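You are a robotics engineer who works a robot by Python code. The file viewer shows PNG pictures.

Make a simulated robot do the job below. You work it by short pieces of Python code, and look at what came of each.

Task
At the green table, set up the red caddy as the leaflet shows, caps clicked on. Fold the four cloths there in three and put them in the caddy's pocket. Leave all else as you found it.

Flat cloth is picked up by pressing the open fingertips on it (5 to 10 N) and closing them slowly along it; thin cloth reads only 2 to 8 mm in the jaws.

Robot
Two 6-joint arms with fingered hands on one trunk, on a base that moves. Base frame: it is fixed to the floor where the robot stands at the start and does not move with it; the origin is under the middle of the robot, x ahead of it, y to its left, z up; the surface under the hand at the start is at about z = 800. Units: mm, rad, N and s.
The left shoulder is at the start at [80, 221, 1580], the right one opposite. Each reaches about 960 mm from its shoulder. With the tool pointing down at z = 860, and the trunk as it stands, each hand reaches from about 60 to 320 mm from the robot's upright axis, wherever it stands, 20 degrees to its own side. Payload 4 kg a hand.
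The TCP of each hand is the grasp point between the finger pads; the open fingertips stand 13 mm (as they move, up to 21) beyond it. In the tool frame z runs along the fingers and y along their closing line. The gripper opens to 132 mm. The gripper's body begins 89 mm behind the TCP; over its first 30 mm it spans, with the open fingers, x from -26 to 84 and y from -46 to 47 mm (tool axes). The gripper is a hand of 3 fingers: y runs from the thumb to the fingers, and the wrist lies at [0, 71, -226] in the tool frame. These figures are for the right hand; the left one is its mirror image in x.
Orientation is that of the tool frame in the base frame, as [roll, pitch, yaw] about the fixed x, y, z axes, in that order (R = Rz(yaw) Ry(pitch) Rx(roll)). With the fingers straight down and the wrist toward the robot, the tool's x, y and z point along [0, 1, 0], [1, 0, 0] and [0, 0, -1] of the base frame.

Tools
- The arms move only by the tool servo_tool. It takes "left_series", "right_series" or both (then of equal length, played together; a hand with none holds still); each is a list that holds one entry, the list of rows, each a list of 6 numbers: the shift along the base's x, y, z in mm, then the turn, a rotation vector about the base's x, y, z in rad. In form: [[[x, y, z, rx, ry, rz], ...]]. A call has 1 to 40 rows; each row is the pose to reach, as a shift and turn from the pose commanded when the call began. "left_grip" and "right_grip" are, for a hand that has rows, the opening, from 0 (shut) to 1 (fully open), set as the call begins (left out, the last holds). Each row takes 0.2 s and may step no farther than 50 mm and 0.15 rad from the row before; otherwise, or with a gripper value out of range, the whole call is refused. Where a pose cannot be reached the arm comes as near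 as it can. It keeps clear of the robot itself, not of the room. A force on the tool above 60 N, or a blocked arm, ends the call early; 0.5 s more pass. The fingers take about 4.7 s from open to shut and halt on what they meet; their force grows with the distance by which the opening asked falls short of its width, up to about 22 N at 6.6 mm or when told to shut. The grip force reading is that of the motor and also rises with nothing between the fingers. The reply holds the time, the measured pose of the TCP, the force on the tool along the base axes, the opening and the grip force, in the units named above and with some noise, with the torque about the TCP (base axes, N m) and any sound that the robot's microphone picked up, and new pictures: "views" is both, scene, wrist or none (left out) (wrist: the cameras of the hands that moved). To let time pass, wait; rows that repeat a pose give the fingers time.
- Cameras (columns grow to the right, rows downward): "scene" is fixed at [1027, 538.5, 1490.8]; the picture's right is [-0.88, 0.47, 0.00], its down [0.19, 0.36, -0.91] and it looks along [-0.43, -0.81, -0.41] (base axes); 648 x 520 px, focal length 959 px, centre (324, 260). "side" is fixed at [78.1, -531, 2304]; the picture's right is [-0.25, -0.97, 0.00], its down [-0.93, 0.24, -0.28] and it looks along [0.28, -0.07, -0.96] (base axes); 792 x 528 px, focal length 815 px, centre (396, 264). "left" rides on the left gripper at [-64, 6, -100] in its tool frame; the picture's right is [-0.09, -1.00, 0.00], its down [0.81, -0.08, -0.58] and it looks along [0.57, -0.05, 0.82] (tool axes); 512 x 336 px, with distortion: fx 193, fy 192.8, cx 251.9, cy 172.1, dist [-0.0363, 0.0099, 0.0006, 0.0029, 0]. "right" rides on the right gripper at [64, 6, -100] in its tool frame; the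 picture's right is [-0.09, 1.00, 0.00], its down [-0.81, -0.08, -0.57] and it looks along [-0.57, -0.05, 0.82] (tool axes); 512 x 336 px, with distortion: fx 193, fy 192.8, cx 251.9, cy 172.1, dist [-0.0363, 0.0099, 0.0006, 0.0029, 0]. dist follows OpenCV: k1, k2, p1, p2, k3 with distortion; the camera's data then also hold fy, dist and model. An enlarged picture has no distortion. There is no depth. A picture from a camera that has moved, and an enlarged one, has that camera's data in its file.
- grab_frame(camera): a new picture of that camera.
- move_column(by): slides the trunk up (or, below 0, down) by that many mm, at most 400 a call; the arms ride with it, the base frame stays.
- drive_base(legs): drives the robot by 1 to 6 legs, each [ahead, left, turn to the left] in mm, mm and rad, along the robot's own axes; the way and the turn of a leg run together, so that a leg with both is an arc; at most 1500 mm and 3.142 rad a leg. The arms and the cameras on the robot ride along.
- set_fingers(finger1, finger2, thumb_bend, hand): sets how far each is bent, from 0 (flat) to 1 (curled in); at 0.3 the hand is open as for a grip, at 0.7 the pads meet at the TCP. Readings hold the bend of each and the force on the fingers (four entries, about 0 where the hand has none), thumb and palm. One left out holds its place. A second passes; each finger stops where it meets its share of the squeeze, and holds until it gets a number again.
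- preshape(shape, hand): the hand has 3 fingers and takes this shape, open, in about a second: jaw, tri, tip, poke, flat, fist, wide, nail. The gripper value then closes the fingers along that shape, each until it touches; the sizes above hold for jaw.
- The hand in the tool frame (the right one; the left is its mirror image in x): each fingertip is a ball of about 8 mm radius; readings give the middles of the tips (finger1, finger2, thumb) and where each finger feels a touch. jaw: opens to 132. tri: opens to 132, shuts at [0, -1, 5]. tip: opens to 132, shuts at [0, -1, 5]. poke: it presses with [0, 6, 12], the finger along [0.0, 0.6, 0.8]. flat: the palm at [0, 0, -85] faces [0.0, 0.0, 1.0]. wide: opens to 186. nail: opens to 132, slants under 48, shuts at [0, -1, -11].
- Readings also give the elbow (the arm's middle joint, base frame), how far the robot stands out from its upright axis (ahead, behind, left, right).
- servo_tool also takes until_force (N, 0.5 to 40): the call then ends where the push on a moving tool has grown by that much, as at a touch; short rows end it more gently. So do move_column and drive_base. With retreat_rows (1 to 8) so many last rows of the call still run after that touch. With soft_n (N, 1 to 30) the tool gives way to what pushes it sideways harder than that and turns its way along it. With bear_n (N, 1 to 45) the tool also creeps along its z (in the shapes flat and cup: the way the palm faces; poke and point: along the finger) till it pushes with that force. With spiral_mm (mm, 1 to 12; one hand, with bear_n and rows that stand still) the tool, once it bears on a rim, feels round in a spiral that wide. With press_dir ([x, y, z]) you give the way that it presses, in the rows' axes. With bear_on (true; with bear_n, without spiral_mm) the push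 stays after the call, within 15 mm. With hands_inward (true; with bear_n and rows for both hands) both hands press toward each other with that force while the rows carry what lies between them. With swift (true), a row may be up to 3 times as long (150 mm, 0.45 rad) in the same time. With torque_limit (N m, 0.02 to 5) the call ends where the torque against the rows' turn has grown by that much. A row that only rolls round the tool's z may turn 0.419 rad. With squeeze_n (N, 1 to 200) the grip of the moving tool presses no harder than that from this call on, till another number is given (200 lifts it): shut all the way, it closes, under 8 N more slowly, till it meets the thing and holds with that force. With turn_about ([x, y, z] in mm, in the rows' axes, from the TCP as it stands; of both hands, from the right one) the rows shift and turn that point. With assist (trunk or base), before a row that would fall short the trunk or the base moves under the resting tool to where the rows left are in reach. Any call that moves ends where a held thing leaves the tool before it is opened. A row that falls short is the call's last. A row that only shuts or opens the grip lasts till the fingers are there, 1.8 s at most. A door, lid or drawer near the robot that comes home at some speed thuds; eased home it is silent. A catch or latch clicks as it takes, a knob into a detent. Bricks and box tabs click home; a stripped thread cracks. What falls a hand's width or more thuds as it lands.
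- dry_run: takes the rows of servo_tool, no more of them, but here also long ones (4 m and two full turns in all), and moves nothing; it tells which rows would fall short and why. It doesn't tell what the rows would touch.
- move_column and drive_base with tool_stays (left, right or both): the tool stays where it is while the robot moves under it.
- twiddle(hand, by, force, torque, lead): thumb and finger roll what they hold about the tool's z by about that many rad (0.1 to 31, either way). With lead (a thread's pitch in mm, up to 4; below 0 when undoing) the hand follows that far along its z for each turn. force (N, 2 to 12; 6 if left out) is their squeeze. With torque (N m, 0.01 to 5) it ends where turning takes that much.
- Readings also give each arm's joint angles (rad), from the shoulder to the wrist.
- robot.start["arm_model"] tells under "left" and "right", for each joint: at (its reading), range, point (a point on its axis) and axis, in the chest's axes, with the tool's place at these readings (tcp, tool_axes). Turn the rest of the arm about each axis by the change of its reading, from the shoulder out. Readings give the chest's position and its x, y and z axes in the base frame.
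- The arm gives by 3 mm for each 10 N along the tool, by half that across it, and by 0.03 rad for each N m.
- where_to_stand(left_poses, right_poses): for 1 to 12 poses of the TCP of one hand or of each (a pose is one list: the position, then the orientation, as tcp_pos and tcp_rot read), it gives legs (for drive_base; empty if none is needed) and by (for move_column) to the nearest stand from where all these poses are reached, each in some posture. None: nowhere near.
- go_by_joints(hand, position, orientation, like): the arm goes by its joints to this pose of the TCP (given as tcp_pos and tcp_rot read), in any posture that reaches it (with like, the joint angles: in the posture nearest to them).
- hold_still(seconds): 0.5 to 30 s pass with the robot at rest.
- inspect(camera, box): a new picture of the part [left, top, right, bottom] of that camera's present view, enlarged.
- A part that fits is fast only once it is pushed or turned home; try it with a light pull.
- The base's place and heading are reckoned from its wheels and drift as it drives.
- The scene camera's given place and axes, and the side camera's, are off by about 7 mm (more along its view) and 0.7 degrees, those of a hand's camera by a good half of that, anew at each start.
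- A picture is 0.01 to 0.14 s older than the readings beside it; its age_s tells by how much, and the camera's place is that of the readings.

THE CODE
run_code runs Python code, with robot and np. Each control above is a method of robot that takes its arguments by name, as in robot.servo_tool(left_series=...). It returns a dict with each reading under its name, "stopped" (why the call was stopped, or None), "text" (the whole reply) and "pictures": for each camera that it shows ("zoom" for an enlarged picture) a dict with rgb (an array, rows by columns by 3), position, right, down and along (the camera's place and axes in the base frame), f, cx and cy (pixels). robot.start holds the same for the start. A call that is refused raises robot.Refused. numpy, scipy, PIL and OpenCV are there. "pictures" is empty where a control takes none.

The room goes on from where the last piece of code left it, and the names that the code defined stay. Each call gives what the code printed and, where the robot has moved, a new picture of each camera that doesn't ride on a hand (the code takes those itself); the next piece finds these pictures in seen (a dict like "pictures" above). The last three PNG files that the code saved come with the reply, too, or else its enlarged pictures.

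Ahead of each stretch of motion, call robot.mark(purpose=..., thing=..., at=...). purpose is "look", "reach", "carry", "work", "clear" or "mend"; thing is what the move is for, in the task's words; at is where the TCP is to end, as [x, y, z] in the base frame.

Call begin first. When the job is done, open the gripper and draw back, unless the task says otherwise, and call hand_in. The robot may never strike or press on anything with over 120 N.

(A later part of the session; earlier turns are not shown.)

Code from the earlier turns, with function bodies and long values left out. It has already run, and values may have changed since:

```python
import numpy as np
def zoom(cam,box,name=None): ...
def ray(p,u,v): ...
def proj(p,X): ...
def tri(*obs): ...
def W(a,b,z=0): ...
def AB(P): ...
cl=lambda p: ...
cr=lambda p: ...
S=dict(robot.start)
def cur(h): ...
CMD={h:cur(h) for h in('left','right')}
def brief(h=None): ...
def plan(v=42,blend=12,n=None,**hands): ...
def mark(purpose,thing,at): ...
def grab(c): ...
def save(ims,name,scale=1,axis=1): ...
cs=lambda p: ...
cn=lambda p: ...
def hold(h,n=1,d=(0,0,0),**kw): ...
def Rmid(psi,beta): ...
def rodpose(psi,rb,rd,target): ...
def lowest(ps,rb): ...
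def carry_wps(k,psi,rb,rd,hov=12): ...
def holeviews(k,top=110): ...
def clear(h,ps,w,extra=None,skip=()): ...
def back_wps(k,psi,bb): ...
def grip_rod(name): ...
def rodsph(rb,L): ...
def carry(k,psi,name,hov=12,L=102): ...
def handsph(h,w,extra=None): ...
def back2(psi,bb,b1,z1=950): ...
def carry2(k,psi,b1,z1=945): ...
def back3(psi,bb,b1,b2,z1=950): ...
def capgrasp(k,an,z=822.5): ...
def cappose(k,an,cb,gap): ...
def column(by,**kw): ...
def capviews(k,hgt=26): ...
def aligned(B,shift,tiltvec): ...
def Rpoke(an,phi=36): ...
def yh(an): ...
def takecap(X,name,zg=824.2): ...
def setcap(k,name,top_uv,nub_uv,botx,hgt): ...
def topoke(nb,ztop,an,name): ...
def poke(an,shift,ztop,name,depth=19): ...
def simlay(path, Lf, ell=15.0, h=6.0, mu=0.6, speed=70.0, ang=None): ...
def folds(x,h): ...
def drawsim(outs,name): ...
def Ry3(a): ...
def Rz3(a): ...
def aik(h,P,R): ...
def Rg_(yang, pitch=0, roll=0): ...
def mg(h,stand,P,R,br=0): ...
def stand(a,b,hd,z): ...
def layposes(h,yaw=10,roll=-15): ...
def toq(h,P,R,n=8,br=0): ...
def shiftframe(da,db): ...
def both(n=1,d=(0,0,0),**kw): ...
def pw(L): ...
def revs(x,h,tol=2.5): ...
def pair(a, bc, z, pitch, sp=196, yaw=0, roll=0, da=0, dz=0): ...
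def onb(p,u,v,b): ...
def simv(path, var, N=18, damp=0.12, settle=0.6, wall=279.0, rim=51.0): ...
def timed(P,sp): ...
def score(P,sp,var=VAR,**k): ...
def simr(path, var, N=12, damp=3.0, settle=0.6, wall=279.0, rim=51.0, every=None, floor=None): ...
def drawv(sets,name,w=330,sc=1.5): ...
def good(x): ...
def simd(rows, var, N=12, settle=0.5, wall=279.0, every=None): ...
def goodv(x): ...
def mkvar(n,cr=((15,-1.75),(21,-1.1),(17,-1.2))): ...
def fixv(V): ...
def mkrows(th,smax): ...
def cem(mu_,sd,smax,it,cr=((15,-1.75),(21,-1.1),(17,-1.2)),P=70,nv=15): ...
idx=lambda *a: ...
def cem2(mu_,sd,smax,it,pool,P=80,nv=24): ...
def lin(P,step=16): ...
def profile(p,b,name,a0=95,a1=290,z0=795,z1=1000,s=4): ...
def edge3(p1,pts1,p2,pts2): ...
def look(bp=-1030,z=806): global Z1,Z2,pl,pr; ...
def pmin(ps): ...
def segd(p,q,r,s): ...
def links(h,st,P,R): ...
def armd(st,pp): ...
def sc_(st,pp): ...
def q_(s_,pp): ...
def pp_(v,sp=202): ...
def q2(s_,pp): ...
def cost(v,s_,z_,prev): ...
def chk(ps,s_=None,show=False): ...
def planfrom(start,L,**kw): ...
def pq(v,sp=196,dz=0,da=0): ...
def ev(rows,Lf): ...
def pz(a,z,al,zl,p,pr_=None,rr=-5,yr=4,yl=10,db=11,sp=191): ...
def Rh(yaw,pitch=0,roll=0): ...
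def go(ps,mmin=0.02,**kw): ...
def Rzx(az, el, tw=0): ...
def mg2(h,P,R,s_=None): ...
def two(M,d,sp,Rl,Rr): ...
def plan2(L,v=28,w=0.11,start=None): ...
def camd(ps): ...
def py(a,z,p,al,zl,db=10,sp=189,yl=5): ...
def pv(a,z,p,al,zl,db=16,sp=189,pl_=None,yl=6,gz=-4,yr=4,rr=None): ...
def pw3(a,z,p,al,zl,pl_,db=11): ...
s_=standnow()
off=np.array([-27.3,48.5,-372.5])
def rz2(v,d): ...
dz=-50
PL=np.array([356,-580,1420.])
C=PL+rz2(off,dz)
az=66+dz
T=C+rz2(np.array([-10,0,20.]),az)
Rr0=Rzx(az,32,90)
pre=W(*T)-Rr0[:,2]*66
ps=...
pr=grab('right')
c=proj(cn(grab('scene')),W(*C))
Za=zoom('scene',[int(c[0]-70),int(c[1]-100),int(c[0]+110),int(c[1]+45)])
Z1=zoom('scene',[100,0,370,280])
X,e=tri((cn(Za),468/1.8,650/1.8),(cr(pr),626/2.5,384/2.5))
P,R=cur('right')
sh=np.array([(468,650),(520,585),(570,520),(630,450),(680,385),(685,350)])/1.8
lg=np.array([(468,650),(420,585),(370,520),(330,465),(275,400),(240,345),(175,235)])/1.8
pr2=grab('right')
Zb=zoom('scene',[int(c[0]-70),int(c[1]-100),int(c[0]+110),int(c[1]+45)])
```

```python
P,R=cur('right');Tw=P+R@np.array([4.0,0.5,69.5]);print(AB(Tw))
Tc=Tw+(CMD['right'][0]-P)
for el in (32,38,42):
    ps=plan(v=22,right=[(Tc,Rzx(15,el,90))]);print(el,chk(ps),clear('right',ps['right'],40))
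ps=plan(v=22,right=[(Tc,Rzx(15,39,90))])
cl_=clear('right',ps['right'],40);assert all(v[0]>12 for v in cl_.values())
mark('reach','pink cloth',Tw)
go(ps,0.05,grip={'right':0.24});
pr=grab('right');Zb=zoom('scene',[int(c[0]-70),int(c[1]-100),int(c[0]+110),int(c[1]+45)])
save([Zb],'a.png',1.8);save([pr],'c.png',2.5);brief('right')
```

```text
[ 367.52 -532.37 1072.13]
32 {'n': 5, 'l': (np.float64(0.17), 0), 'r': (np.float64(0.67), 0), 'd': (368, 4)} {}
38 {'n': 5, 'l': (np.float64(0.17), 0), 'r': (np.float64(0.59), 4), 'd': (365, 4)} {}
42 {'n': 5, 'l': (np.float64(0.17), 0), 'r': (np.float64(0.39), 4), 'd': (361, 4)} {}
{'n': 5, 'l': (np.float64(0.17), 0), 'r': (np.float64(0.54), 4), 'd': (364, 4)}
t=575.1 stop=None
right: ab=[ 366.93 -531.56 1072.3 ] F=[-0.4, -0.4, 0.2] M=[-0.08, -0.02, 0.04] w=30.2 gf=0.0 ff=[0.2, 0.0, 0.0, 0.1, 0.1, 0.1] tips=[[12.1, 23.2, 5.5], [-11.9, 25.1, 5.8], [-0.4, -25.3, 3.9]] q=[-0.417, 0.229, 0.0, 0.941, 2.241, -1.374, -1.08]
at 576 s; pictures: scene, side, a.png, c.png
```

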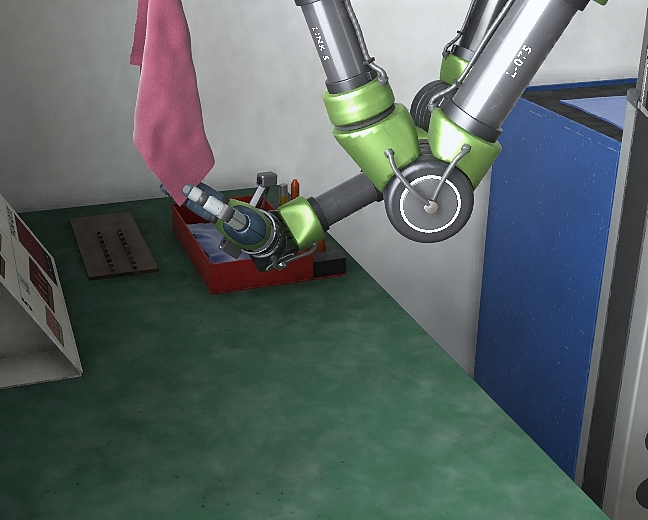

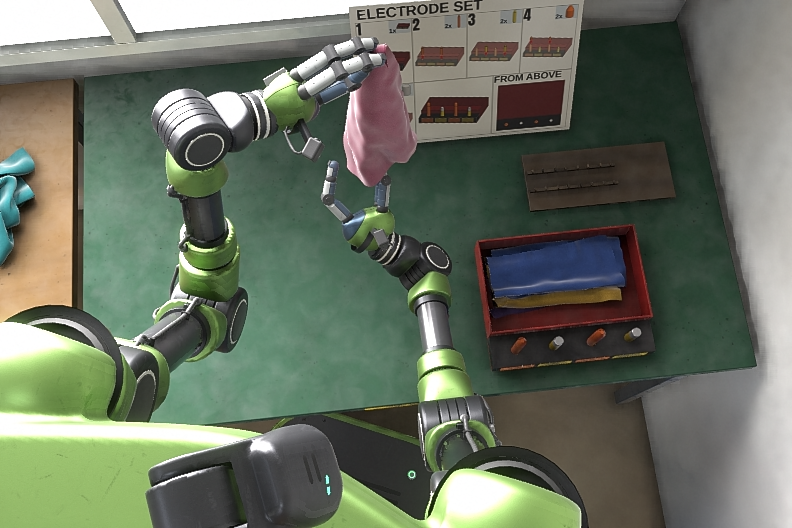

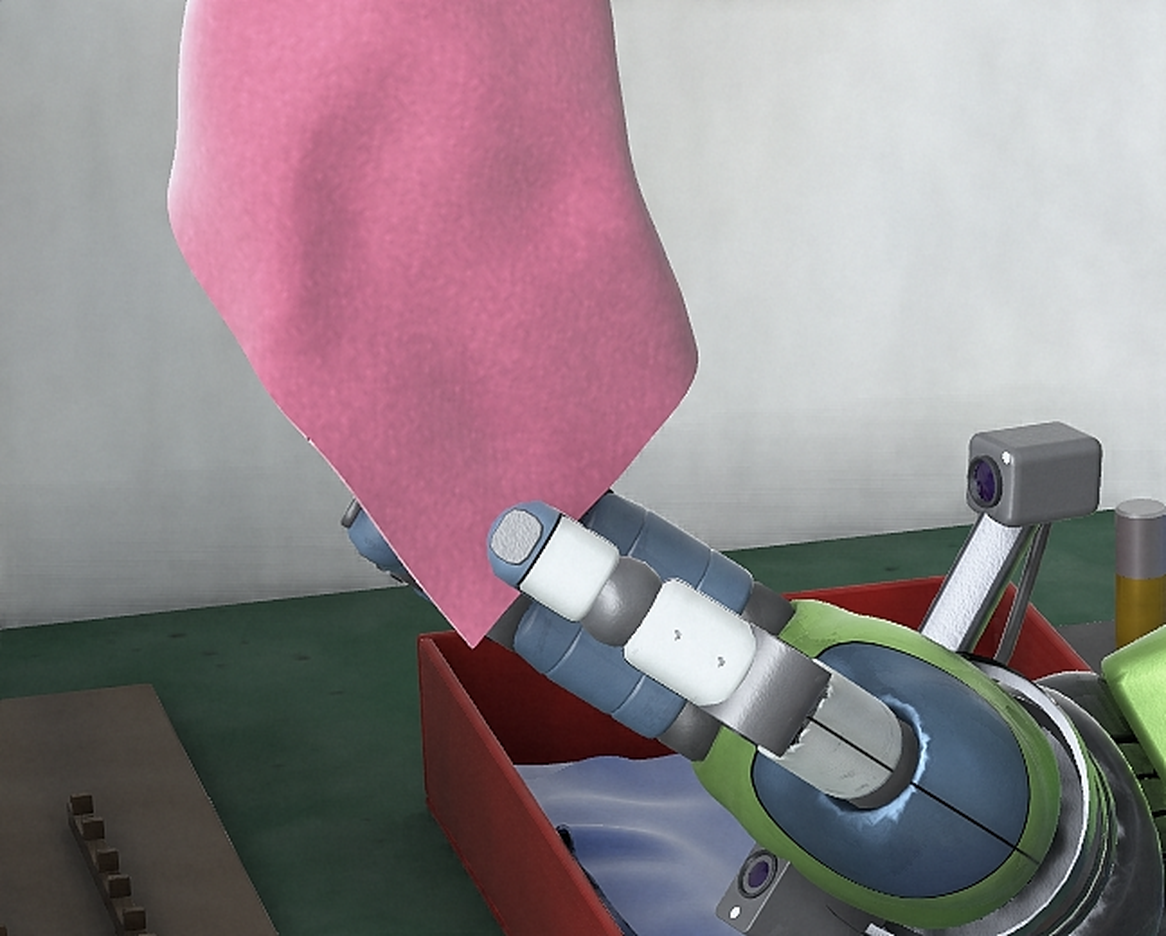

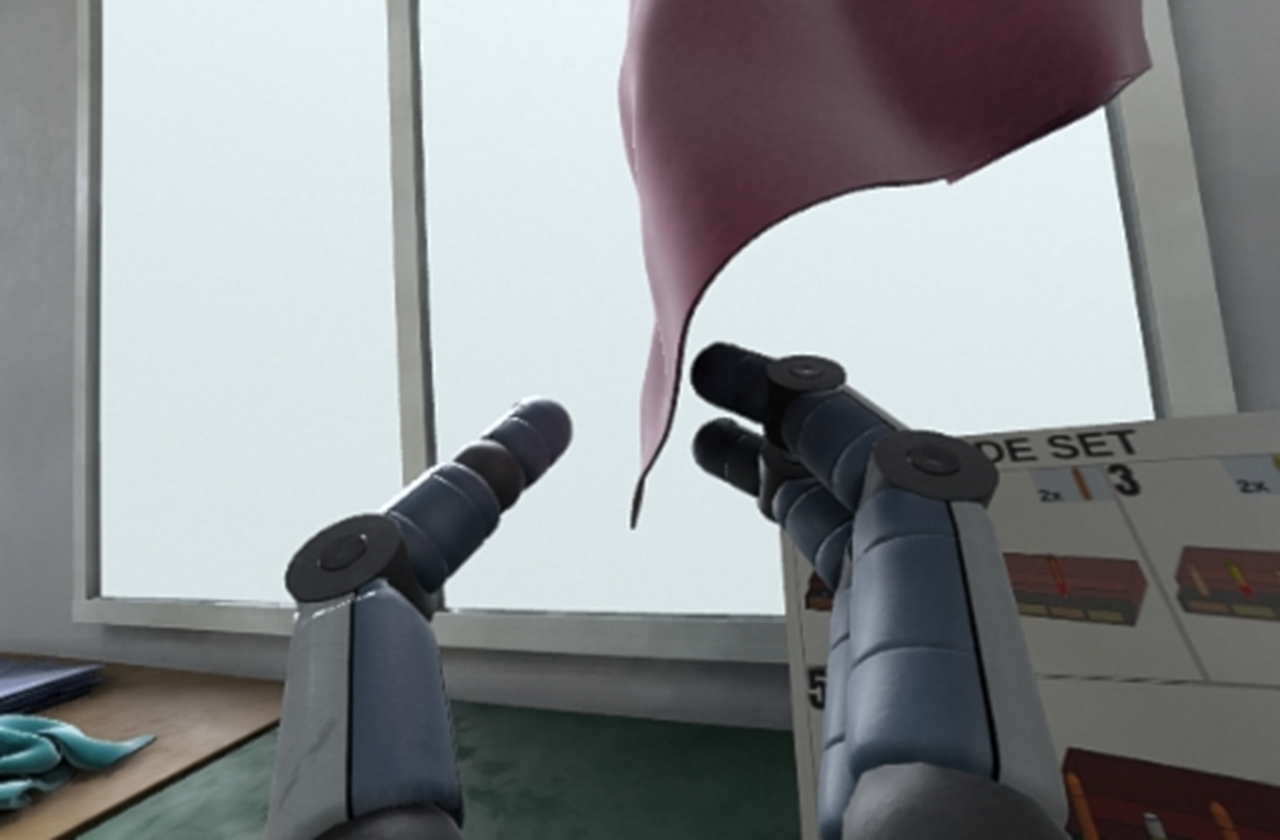

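```python
hold('right',1,grip={'right':0.0},squeeze_n=12)
if S['right_gripper_force']<9: hold('right',3)
brief('right')
pr=grab('right');Zb=zoom('scene',[int(c[0]-70),int(c[1]-100),int(c[0]+110),int(c[1]+45)])
save([Zb],'a.png',1.8);save([pr],'c.png',2.5)
```

```text
t=577.8 stop=None
right: ab=[ 367.07 -531.84 1072.2 ] F=[-0.1, -0.4, 0.1] M=[-0.07, -0.06, 0.05] w=0.0 gf=12.4 ff=[0.0, 0.0, 0.0, 0.1, 0.0, 0.1] tips=[[11.2, 3.9, 6.6], [-12.0, 3.2, 5.8], [0.5, -6.7, 3.3]] q=[-0.415, 0.23, 0.0, 0.941, 2.241, -1.374, -1.08]
at 579 s; pictures: scene, side, a.png, c.png
```

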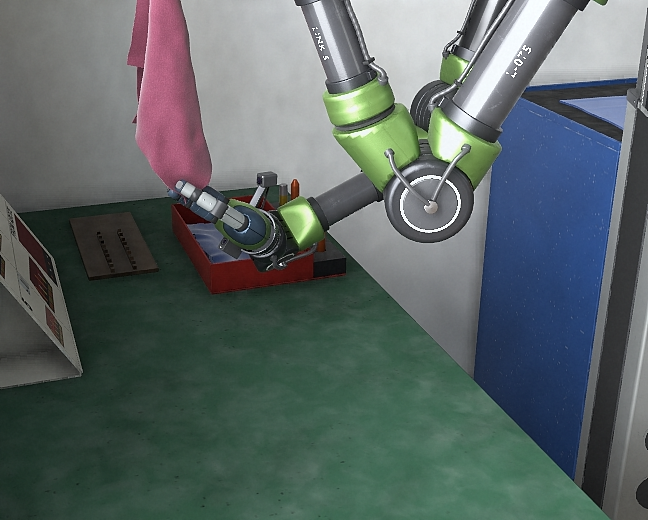

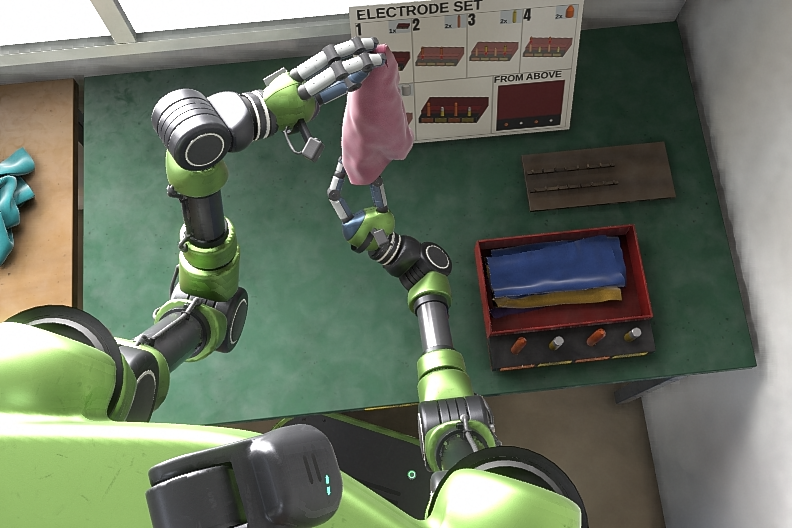

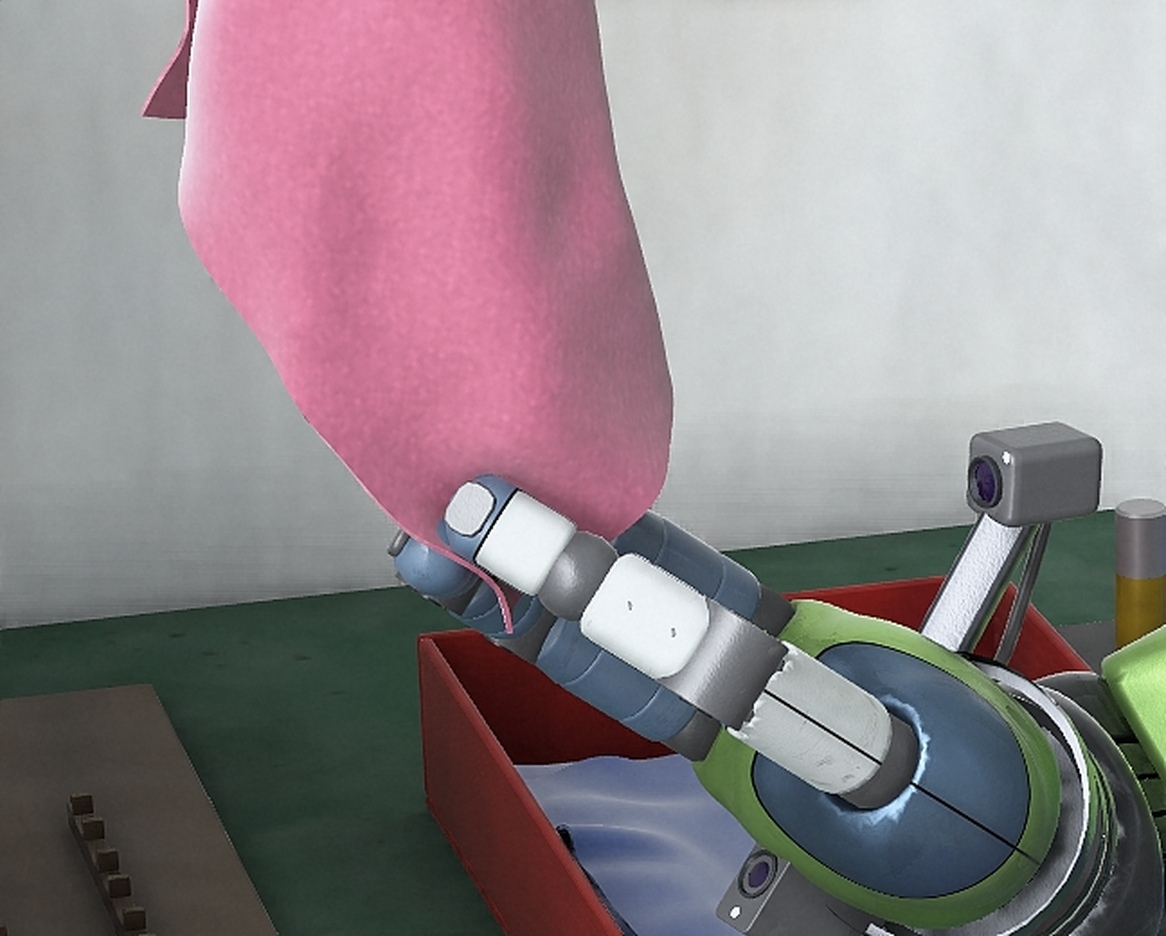

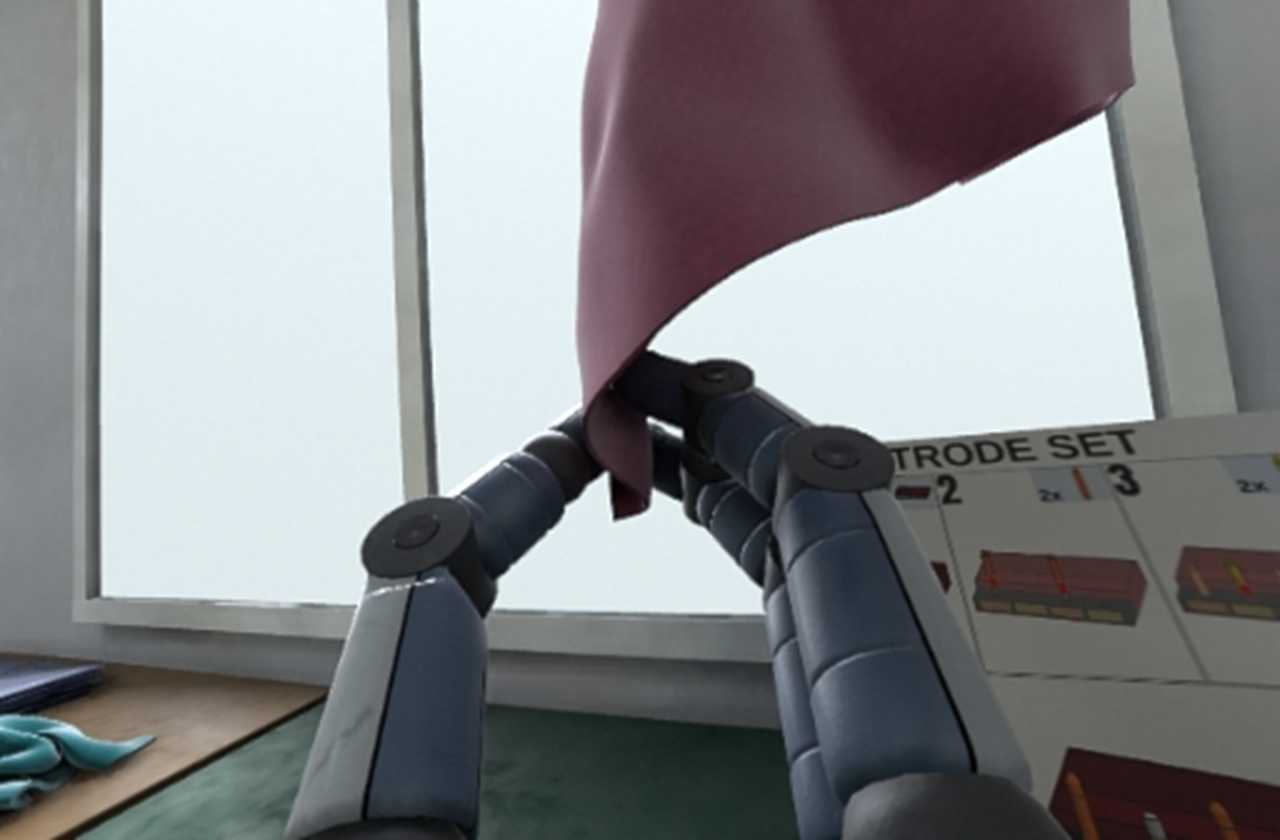

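```python
L=[{'left':(W(385,-505,1372),Rzx(-62,12,-8)),'right':(W(335,-570,1100),Rzx(17,30,62))},
   {'left':(W(395,-435,1290),Rzx(-52,6,-28)),'right':(W(305,-612,1145),Rzx(19,18,10))},
   {'left':(W(392,-405,1170),Rzx(-46,-2,-55)),'right':(W(300,-632,1205),Rzx(20,6,-55))},
   {'left':(W(375,-420,1040),Rzx(-48,-10,-88)),'right':(W(335,-615,1260),Rzx(20,-5,-122))}]
ps=plan2(L,v=30,w=0.115)
print(chk(ps,show=True));print(camd(ps));print(np.round([np.linalg.norm(a[0]-b[0]) for a,b in zip(ps['left'],ps['right'])]))
print(clear('right',ps['right'],0),clear('left',ps['left'],0))
```

```text
[[  0.17   0.16   0.16   0.16   0.16   0.16   0.15   0.15   0.15   0.16   0.16   0.16   0.17   0.18   0.18   0.19   0.2    0.21   0.21   0.21   0.22
    0.23   0.24   0.25   0.25   0.26   0.27   0.27   0.27   0.28   0.28   0.28   0.29   0.29   0.3    0.3    0.3    0.29   0.29]
 [  0.68   0.74   0.8    0.8    0.72   0.65   0.58   0.52   0.46   0.4    0.35   0.3    0.27   0.27   0.28   0.29   0.29   0.3    0.31   0.31   0.31
    0.3    0.28   0.27   0.26   0.25   0.25   0.25   0.26   0.26   0.26   0.27   0.27   0.28   0.28   0.29   0.29   0.3    0.31]
 [377.78 389.27 399.05 407.22 414.07 419.68 424.49 428.98 433.24 437.09 440.38 442.96 444.6  444.23 443.22 441.71 439.85 437.55 434.65 430.77 426.54
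  422.13 417.76 413.59 409.84 406.78 404.51 402.89 401.77 401.01 400.49 400.02 399.63 399.27 398.83 398.29 397.7  397.03 396.18]]
{'n': 39, 'l': (np.float64(0.15), 7), 'r': (np.float64(0.25), 26), 'd': (378, 0)}
[329. 324. 319. 313. 308. 303. 300. 297. 295. 292. 290. 288. 286. 285. 285. 287. 290. 292. 294. 295. 296. 297. 298. 299. 301. 304. 308. 312. 317.
 321. 326. 330. 334. 338. 341. 344. 346. 348. 350.]
[340. 328. 318. 307. 298. 289. 283. 277. 272. 266. 261. 256. 252. 248. 246. 246. 246. 246. 246. 246. 246. 247. 247. 247. 247. 248. 250. 252. 255.
 259. 263. 267. 271. 276. 280. 284. 288. 293. 297.]
{} {}
at 579 s; pictures: none, as the robot has not moved
```

```python
ps=plan2(L,v=34,w=0.125)
mark('work','pink cloth',W(335,-615,1260))
go(ps,0.05);brief()
mark('clear','pink cloth',W(360,-424,1038))
ps=plan(v=6,left=[(W(360,-424,1038),Rzx(-50,-10,-90))])
go(ps,0.05,grip={'left':0.33})
robot.hold_still(seconds=1.5)
pl=grab('left');Z1=zoom('scene',[130,0,370,330]);Z2=zoom('side',[280,90,500,310])
save([Z1],'a.png',1.8);save([Z2],'b.png',1.5);save([pl],'c.png',2.5);brief('left')
```

```text
{'n': 36, 'l': (np.float64(0.15), 7), 'r': (np.float64(0.25), 24), 'd': (379, 0)}
t=587.7 stop=None
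left: ab=[ 373.85 -419.49 1037.8 ] F=[0.6, 1.7, 0.1] M=[-0.06, -0.04, -0.21] w=0.0 gf=12.0 ff=[0.0, 0.0, 0.0, 0.1, 0.0, 0.0] tips=[[-11.4, 5.5, 6.5], [11.9, 5.3, 6.5], [0.3, -6.0, 5.2]] q=[0.52, -0.18, 0.0, 1.864, 1.421, -1.679, 0.18]
right: ab=[ 335.45 -615.88 1259.7 ] F=[-1.1, -1.6, -0.8] M=[-0.02, -0.16, 0.31] w=0.0 gf=12.1 ff=[0.0, 0.1, 0.0, 0.0, 0.0, 0.0] tips=[[12.8, 2.3, 4.3], [-12.0, 3.2, 5.8], [0.1, -5.7, 3.7]] q=[-0.445, -0.086, 0.0, 2.267, -0.735, -0.428, -1.464]
{'n': 3, 'l': (np.float64(0.24), 2), 'r': (np.float64(0.31), 0), 'd': (396, 2)}
t=589.0 stop=None
left: ab=[ 359.32 -423.83 1036.3 ] F=[0.8, 1.7, -1.1] M=[-0.23, -0.08, -0.23] w=43.5 gf=0.0 ff=[0.0, 0.1, 0.1, 0.1, 0.0, 0.0] tips=[[-13.0, 29.7, 5.1], [12.3, 29.9, 4.2], [-0.5, -31.1, 4.0]] q=[0.52, -0.201, 0.0, 1.869, 1.447, -1.705, 0.19]
at 593 s; pictures: scene, side, a.png, b.png, c.png
```

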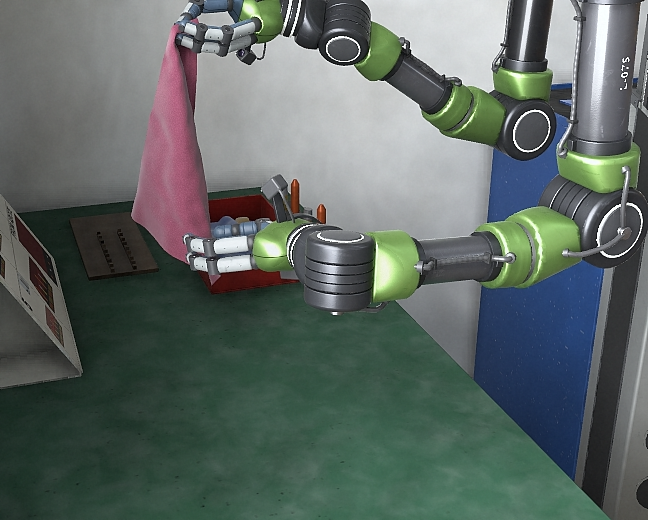

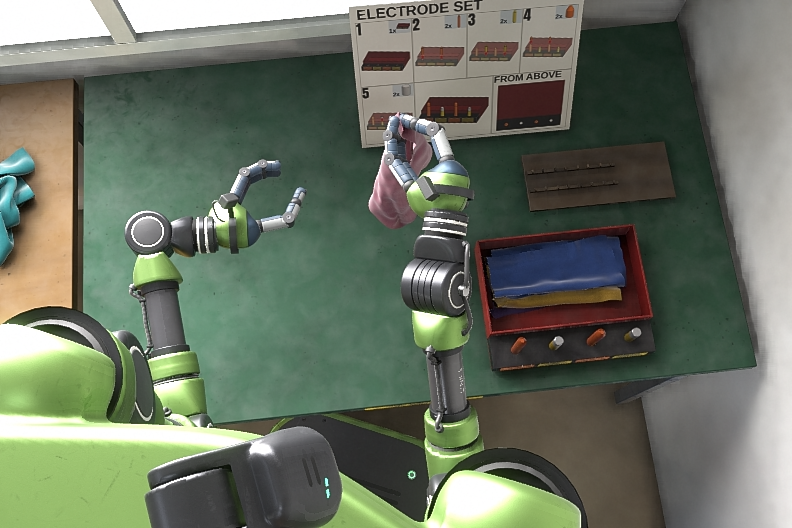

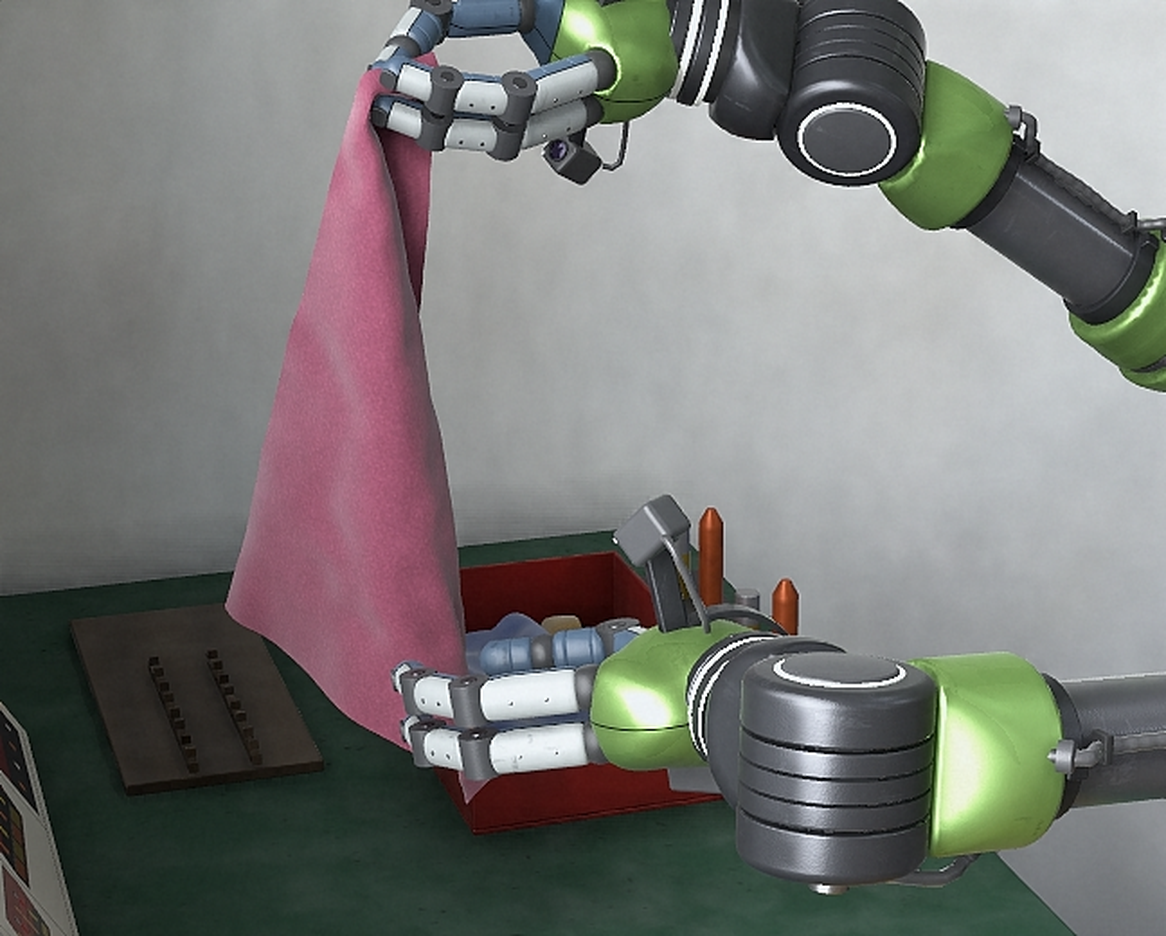

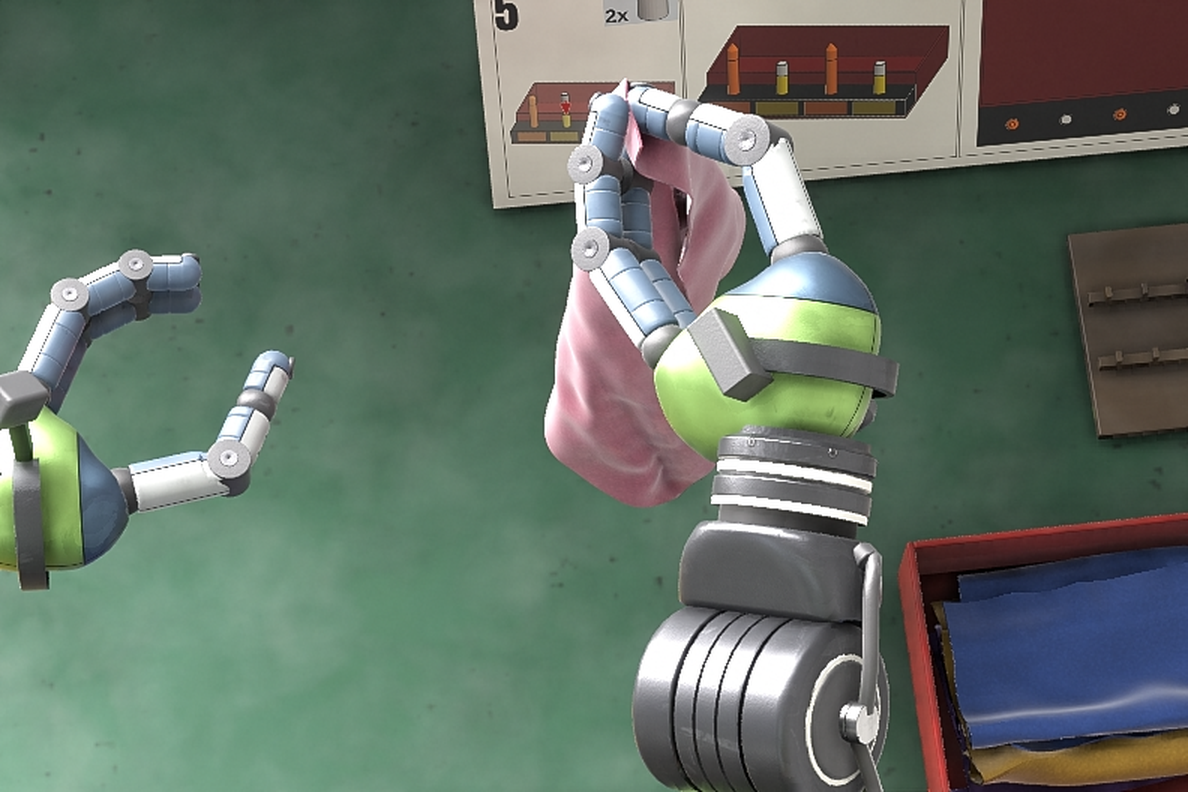

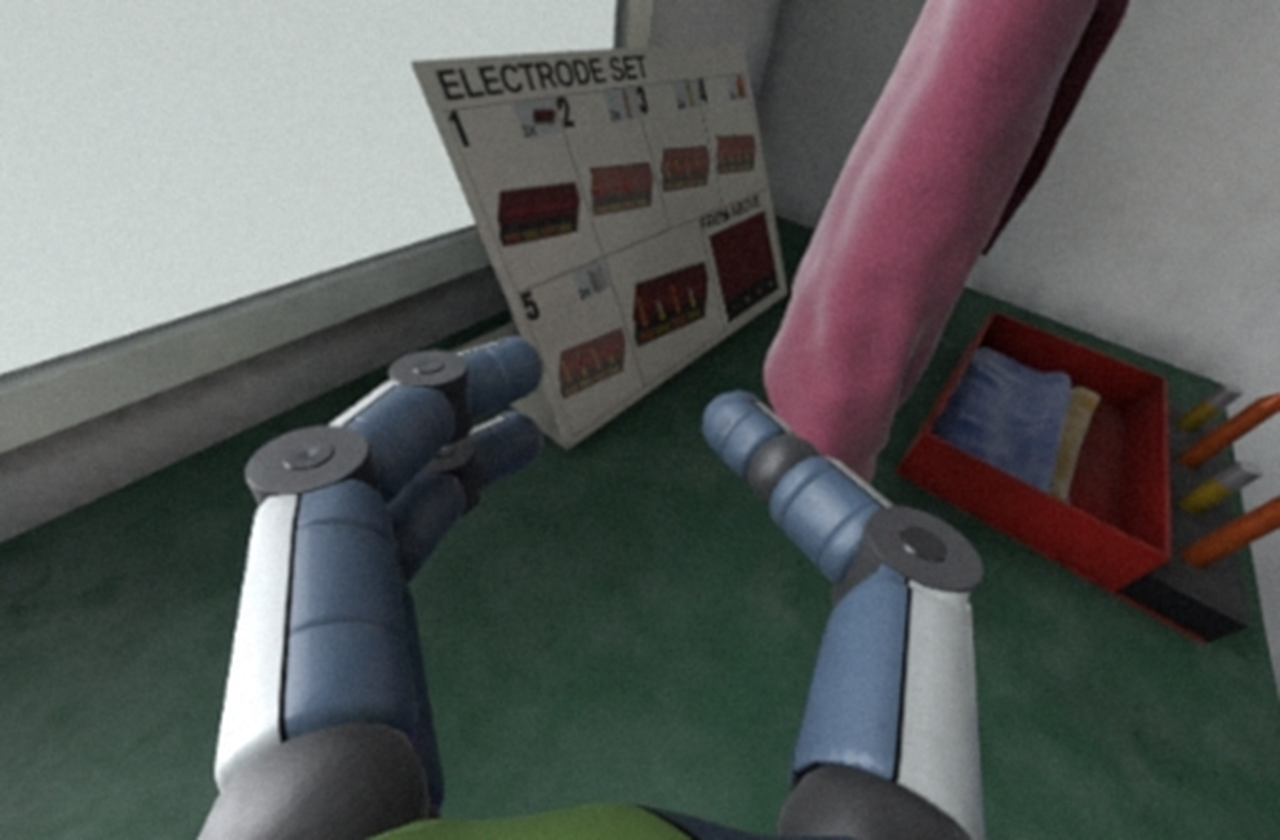

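```python
pr=grab('right');Zl=zoom('left',[330,0,480,130]);Z2=zoom('side',[355,105,455,235])
save([pr],'a.png',2.5);save([Zl],'b.png',2.2);save([Z2],'c.png',1.5)
```

```text
at 596 s; pictures: a.png, b.png, c.png
```

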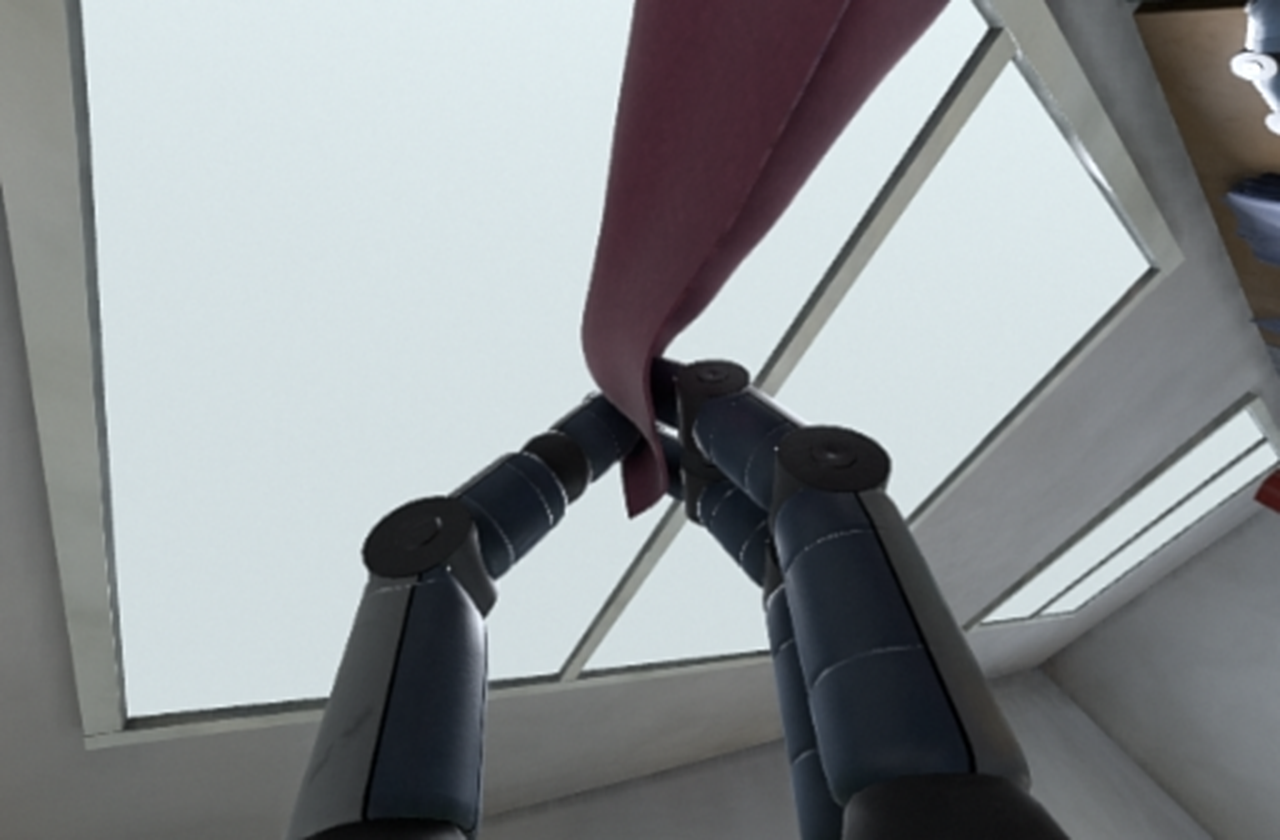

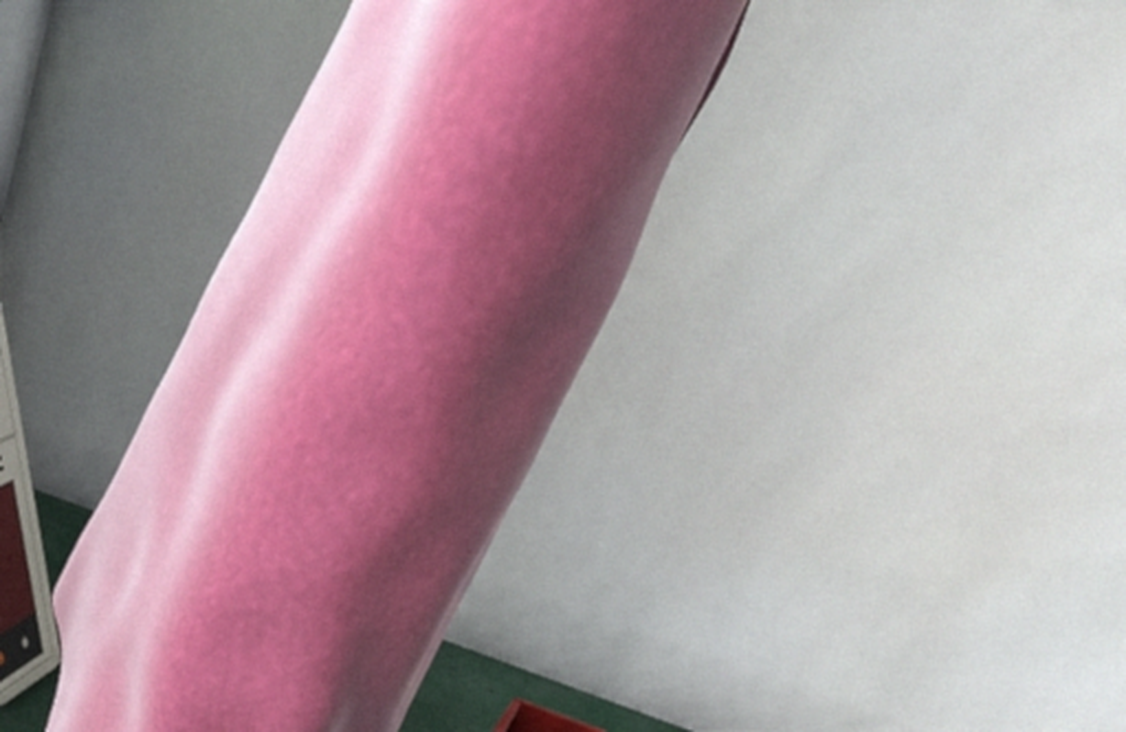

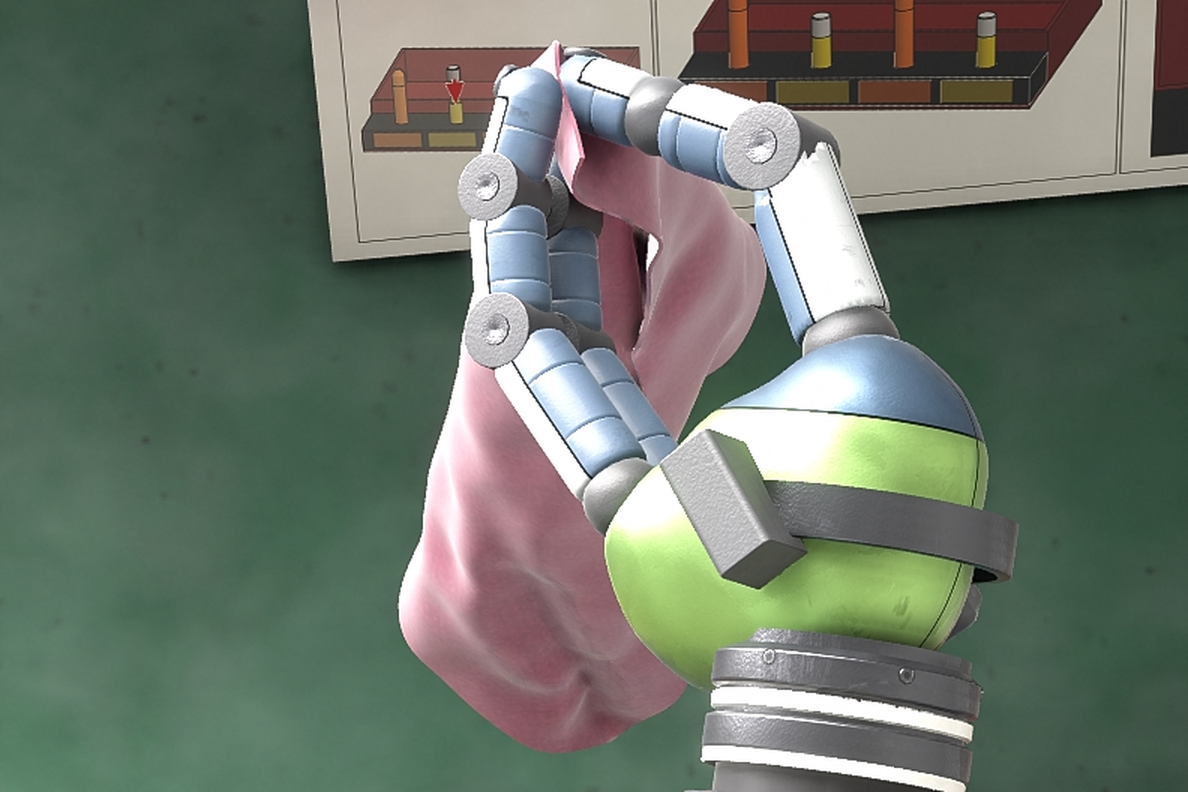

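```python
pl=grab('left');Z1=zoom('scene',[100,0,280,300]);Z2=zoom('side',[355,105,455,235])
save([Z1],'a.png',1.8);save([Z2],'b.png',1.5);save([pl],'c.png',2.5)
P=cur('right')[0]
for zz in (1260,1150,1050,950): print(zz,proj(cs(Z2),W(335,-616,zz))*1.5,proj(cn(Z1),W(335,-616,zz))*1.8,proj(cl(pl),W(335,-616,zz))*2.5)
```

```text
1260 [575.06 127.99] [570.84  96.16] [ 4610.42 -5505.69]
1150 [572.27 320.73] [581.96 349.48] [1117.79  -95.39]
1050 [570.1 469.9] [591.45 565.47] [942.08 225.48]
950 [568.22 599.34] [600.4  769.07] [852.83 391.58]
at 596 s; pictures: a.png, b.png, c.png
```

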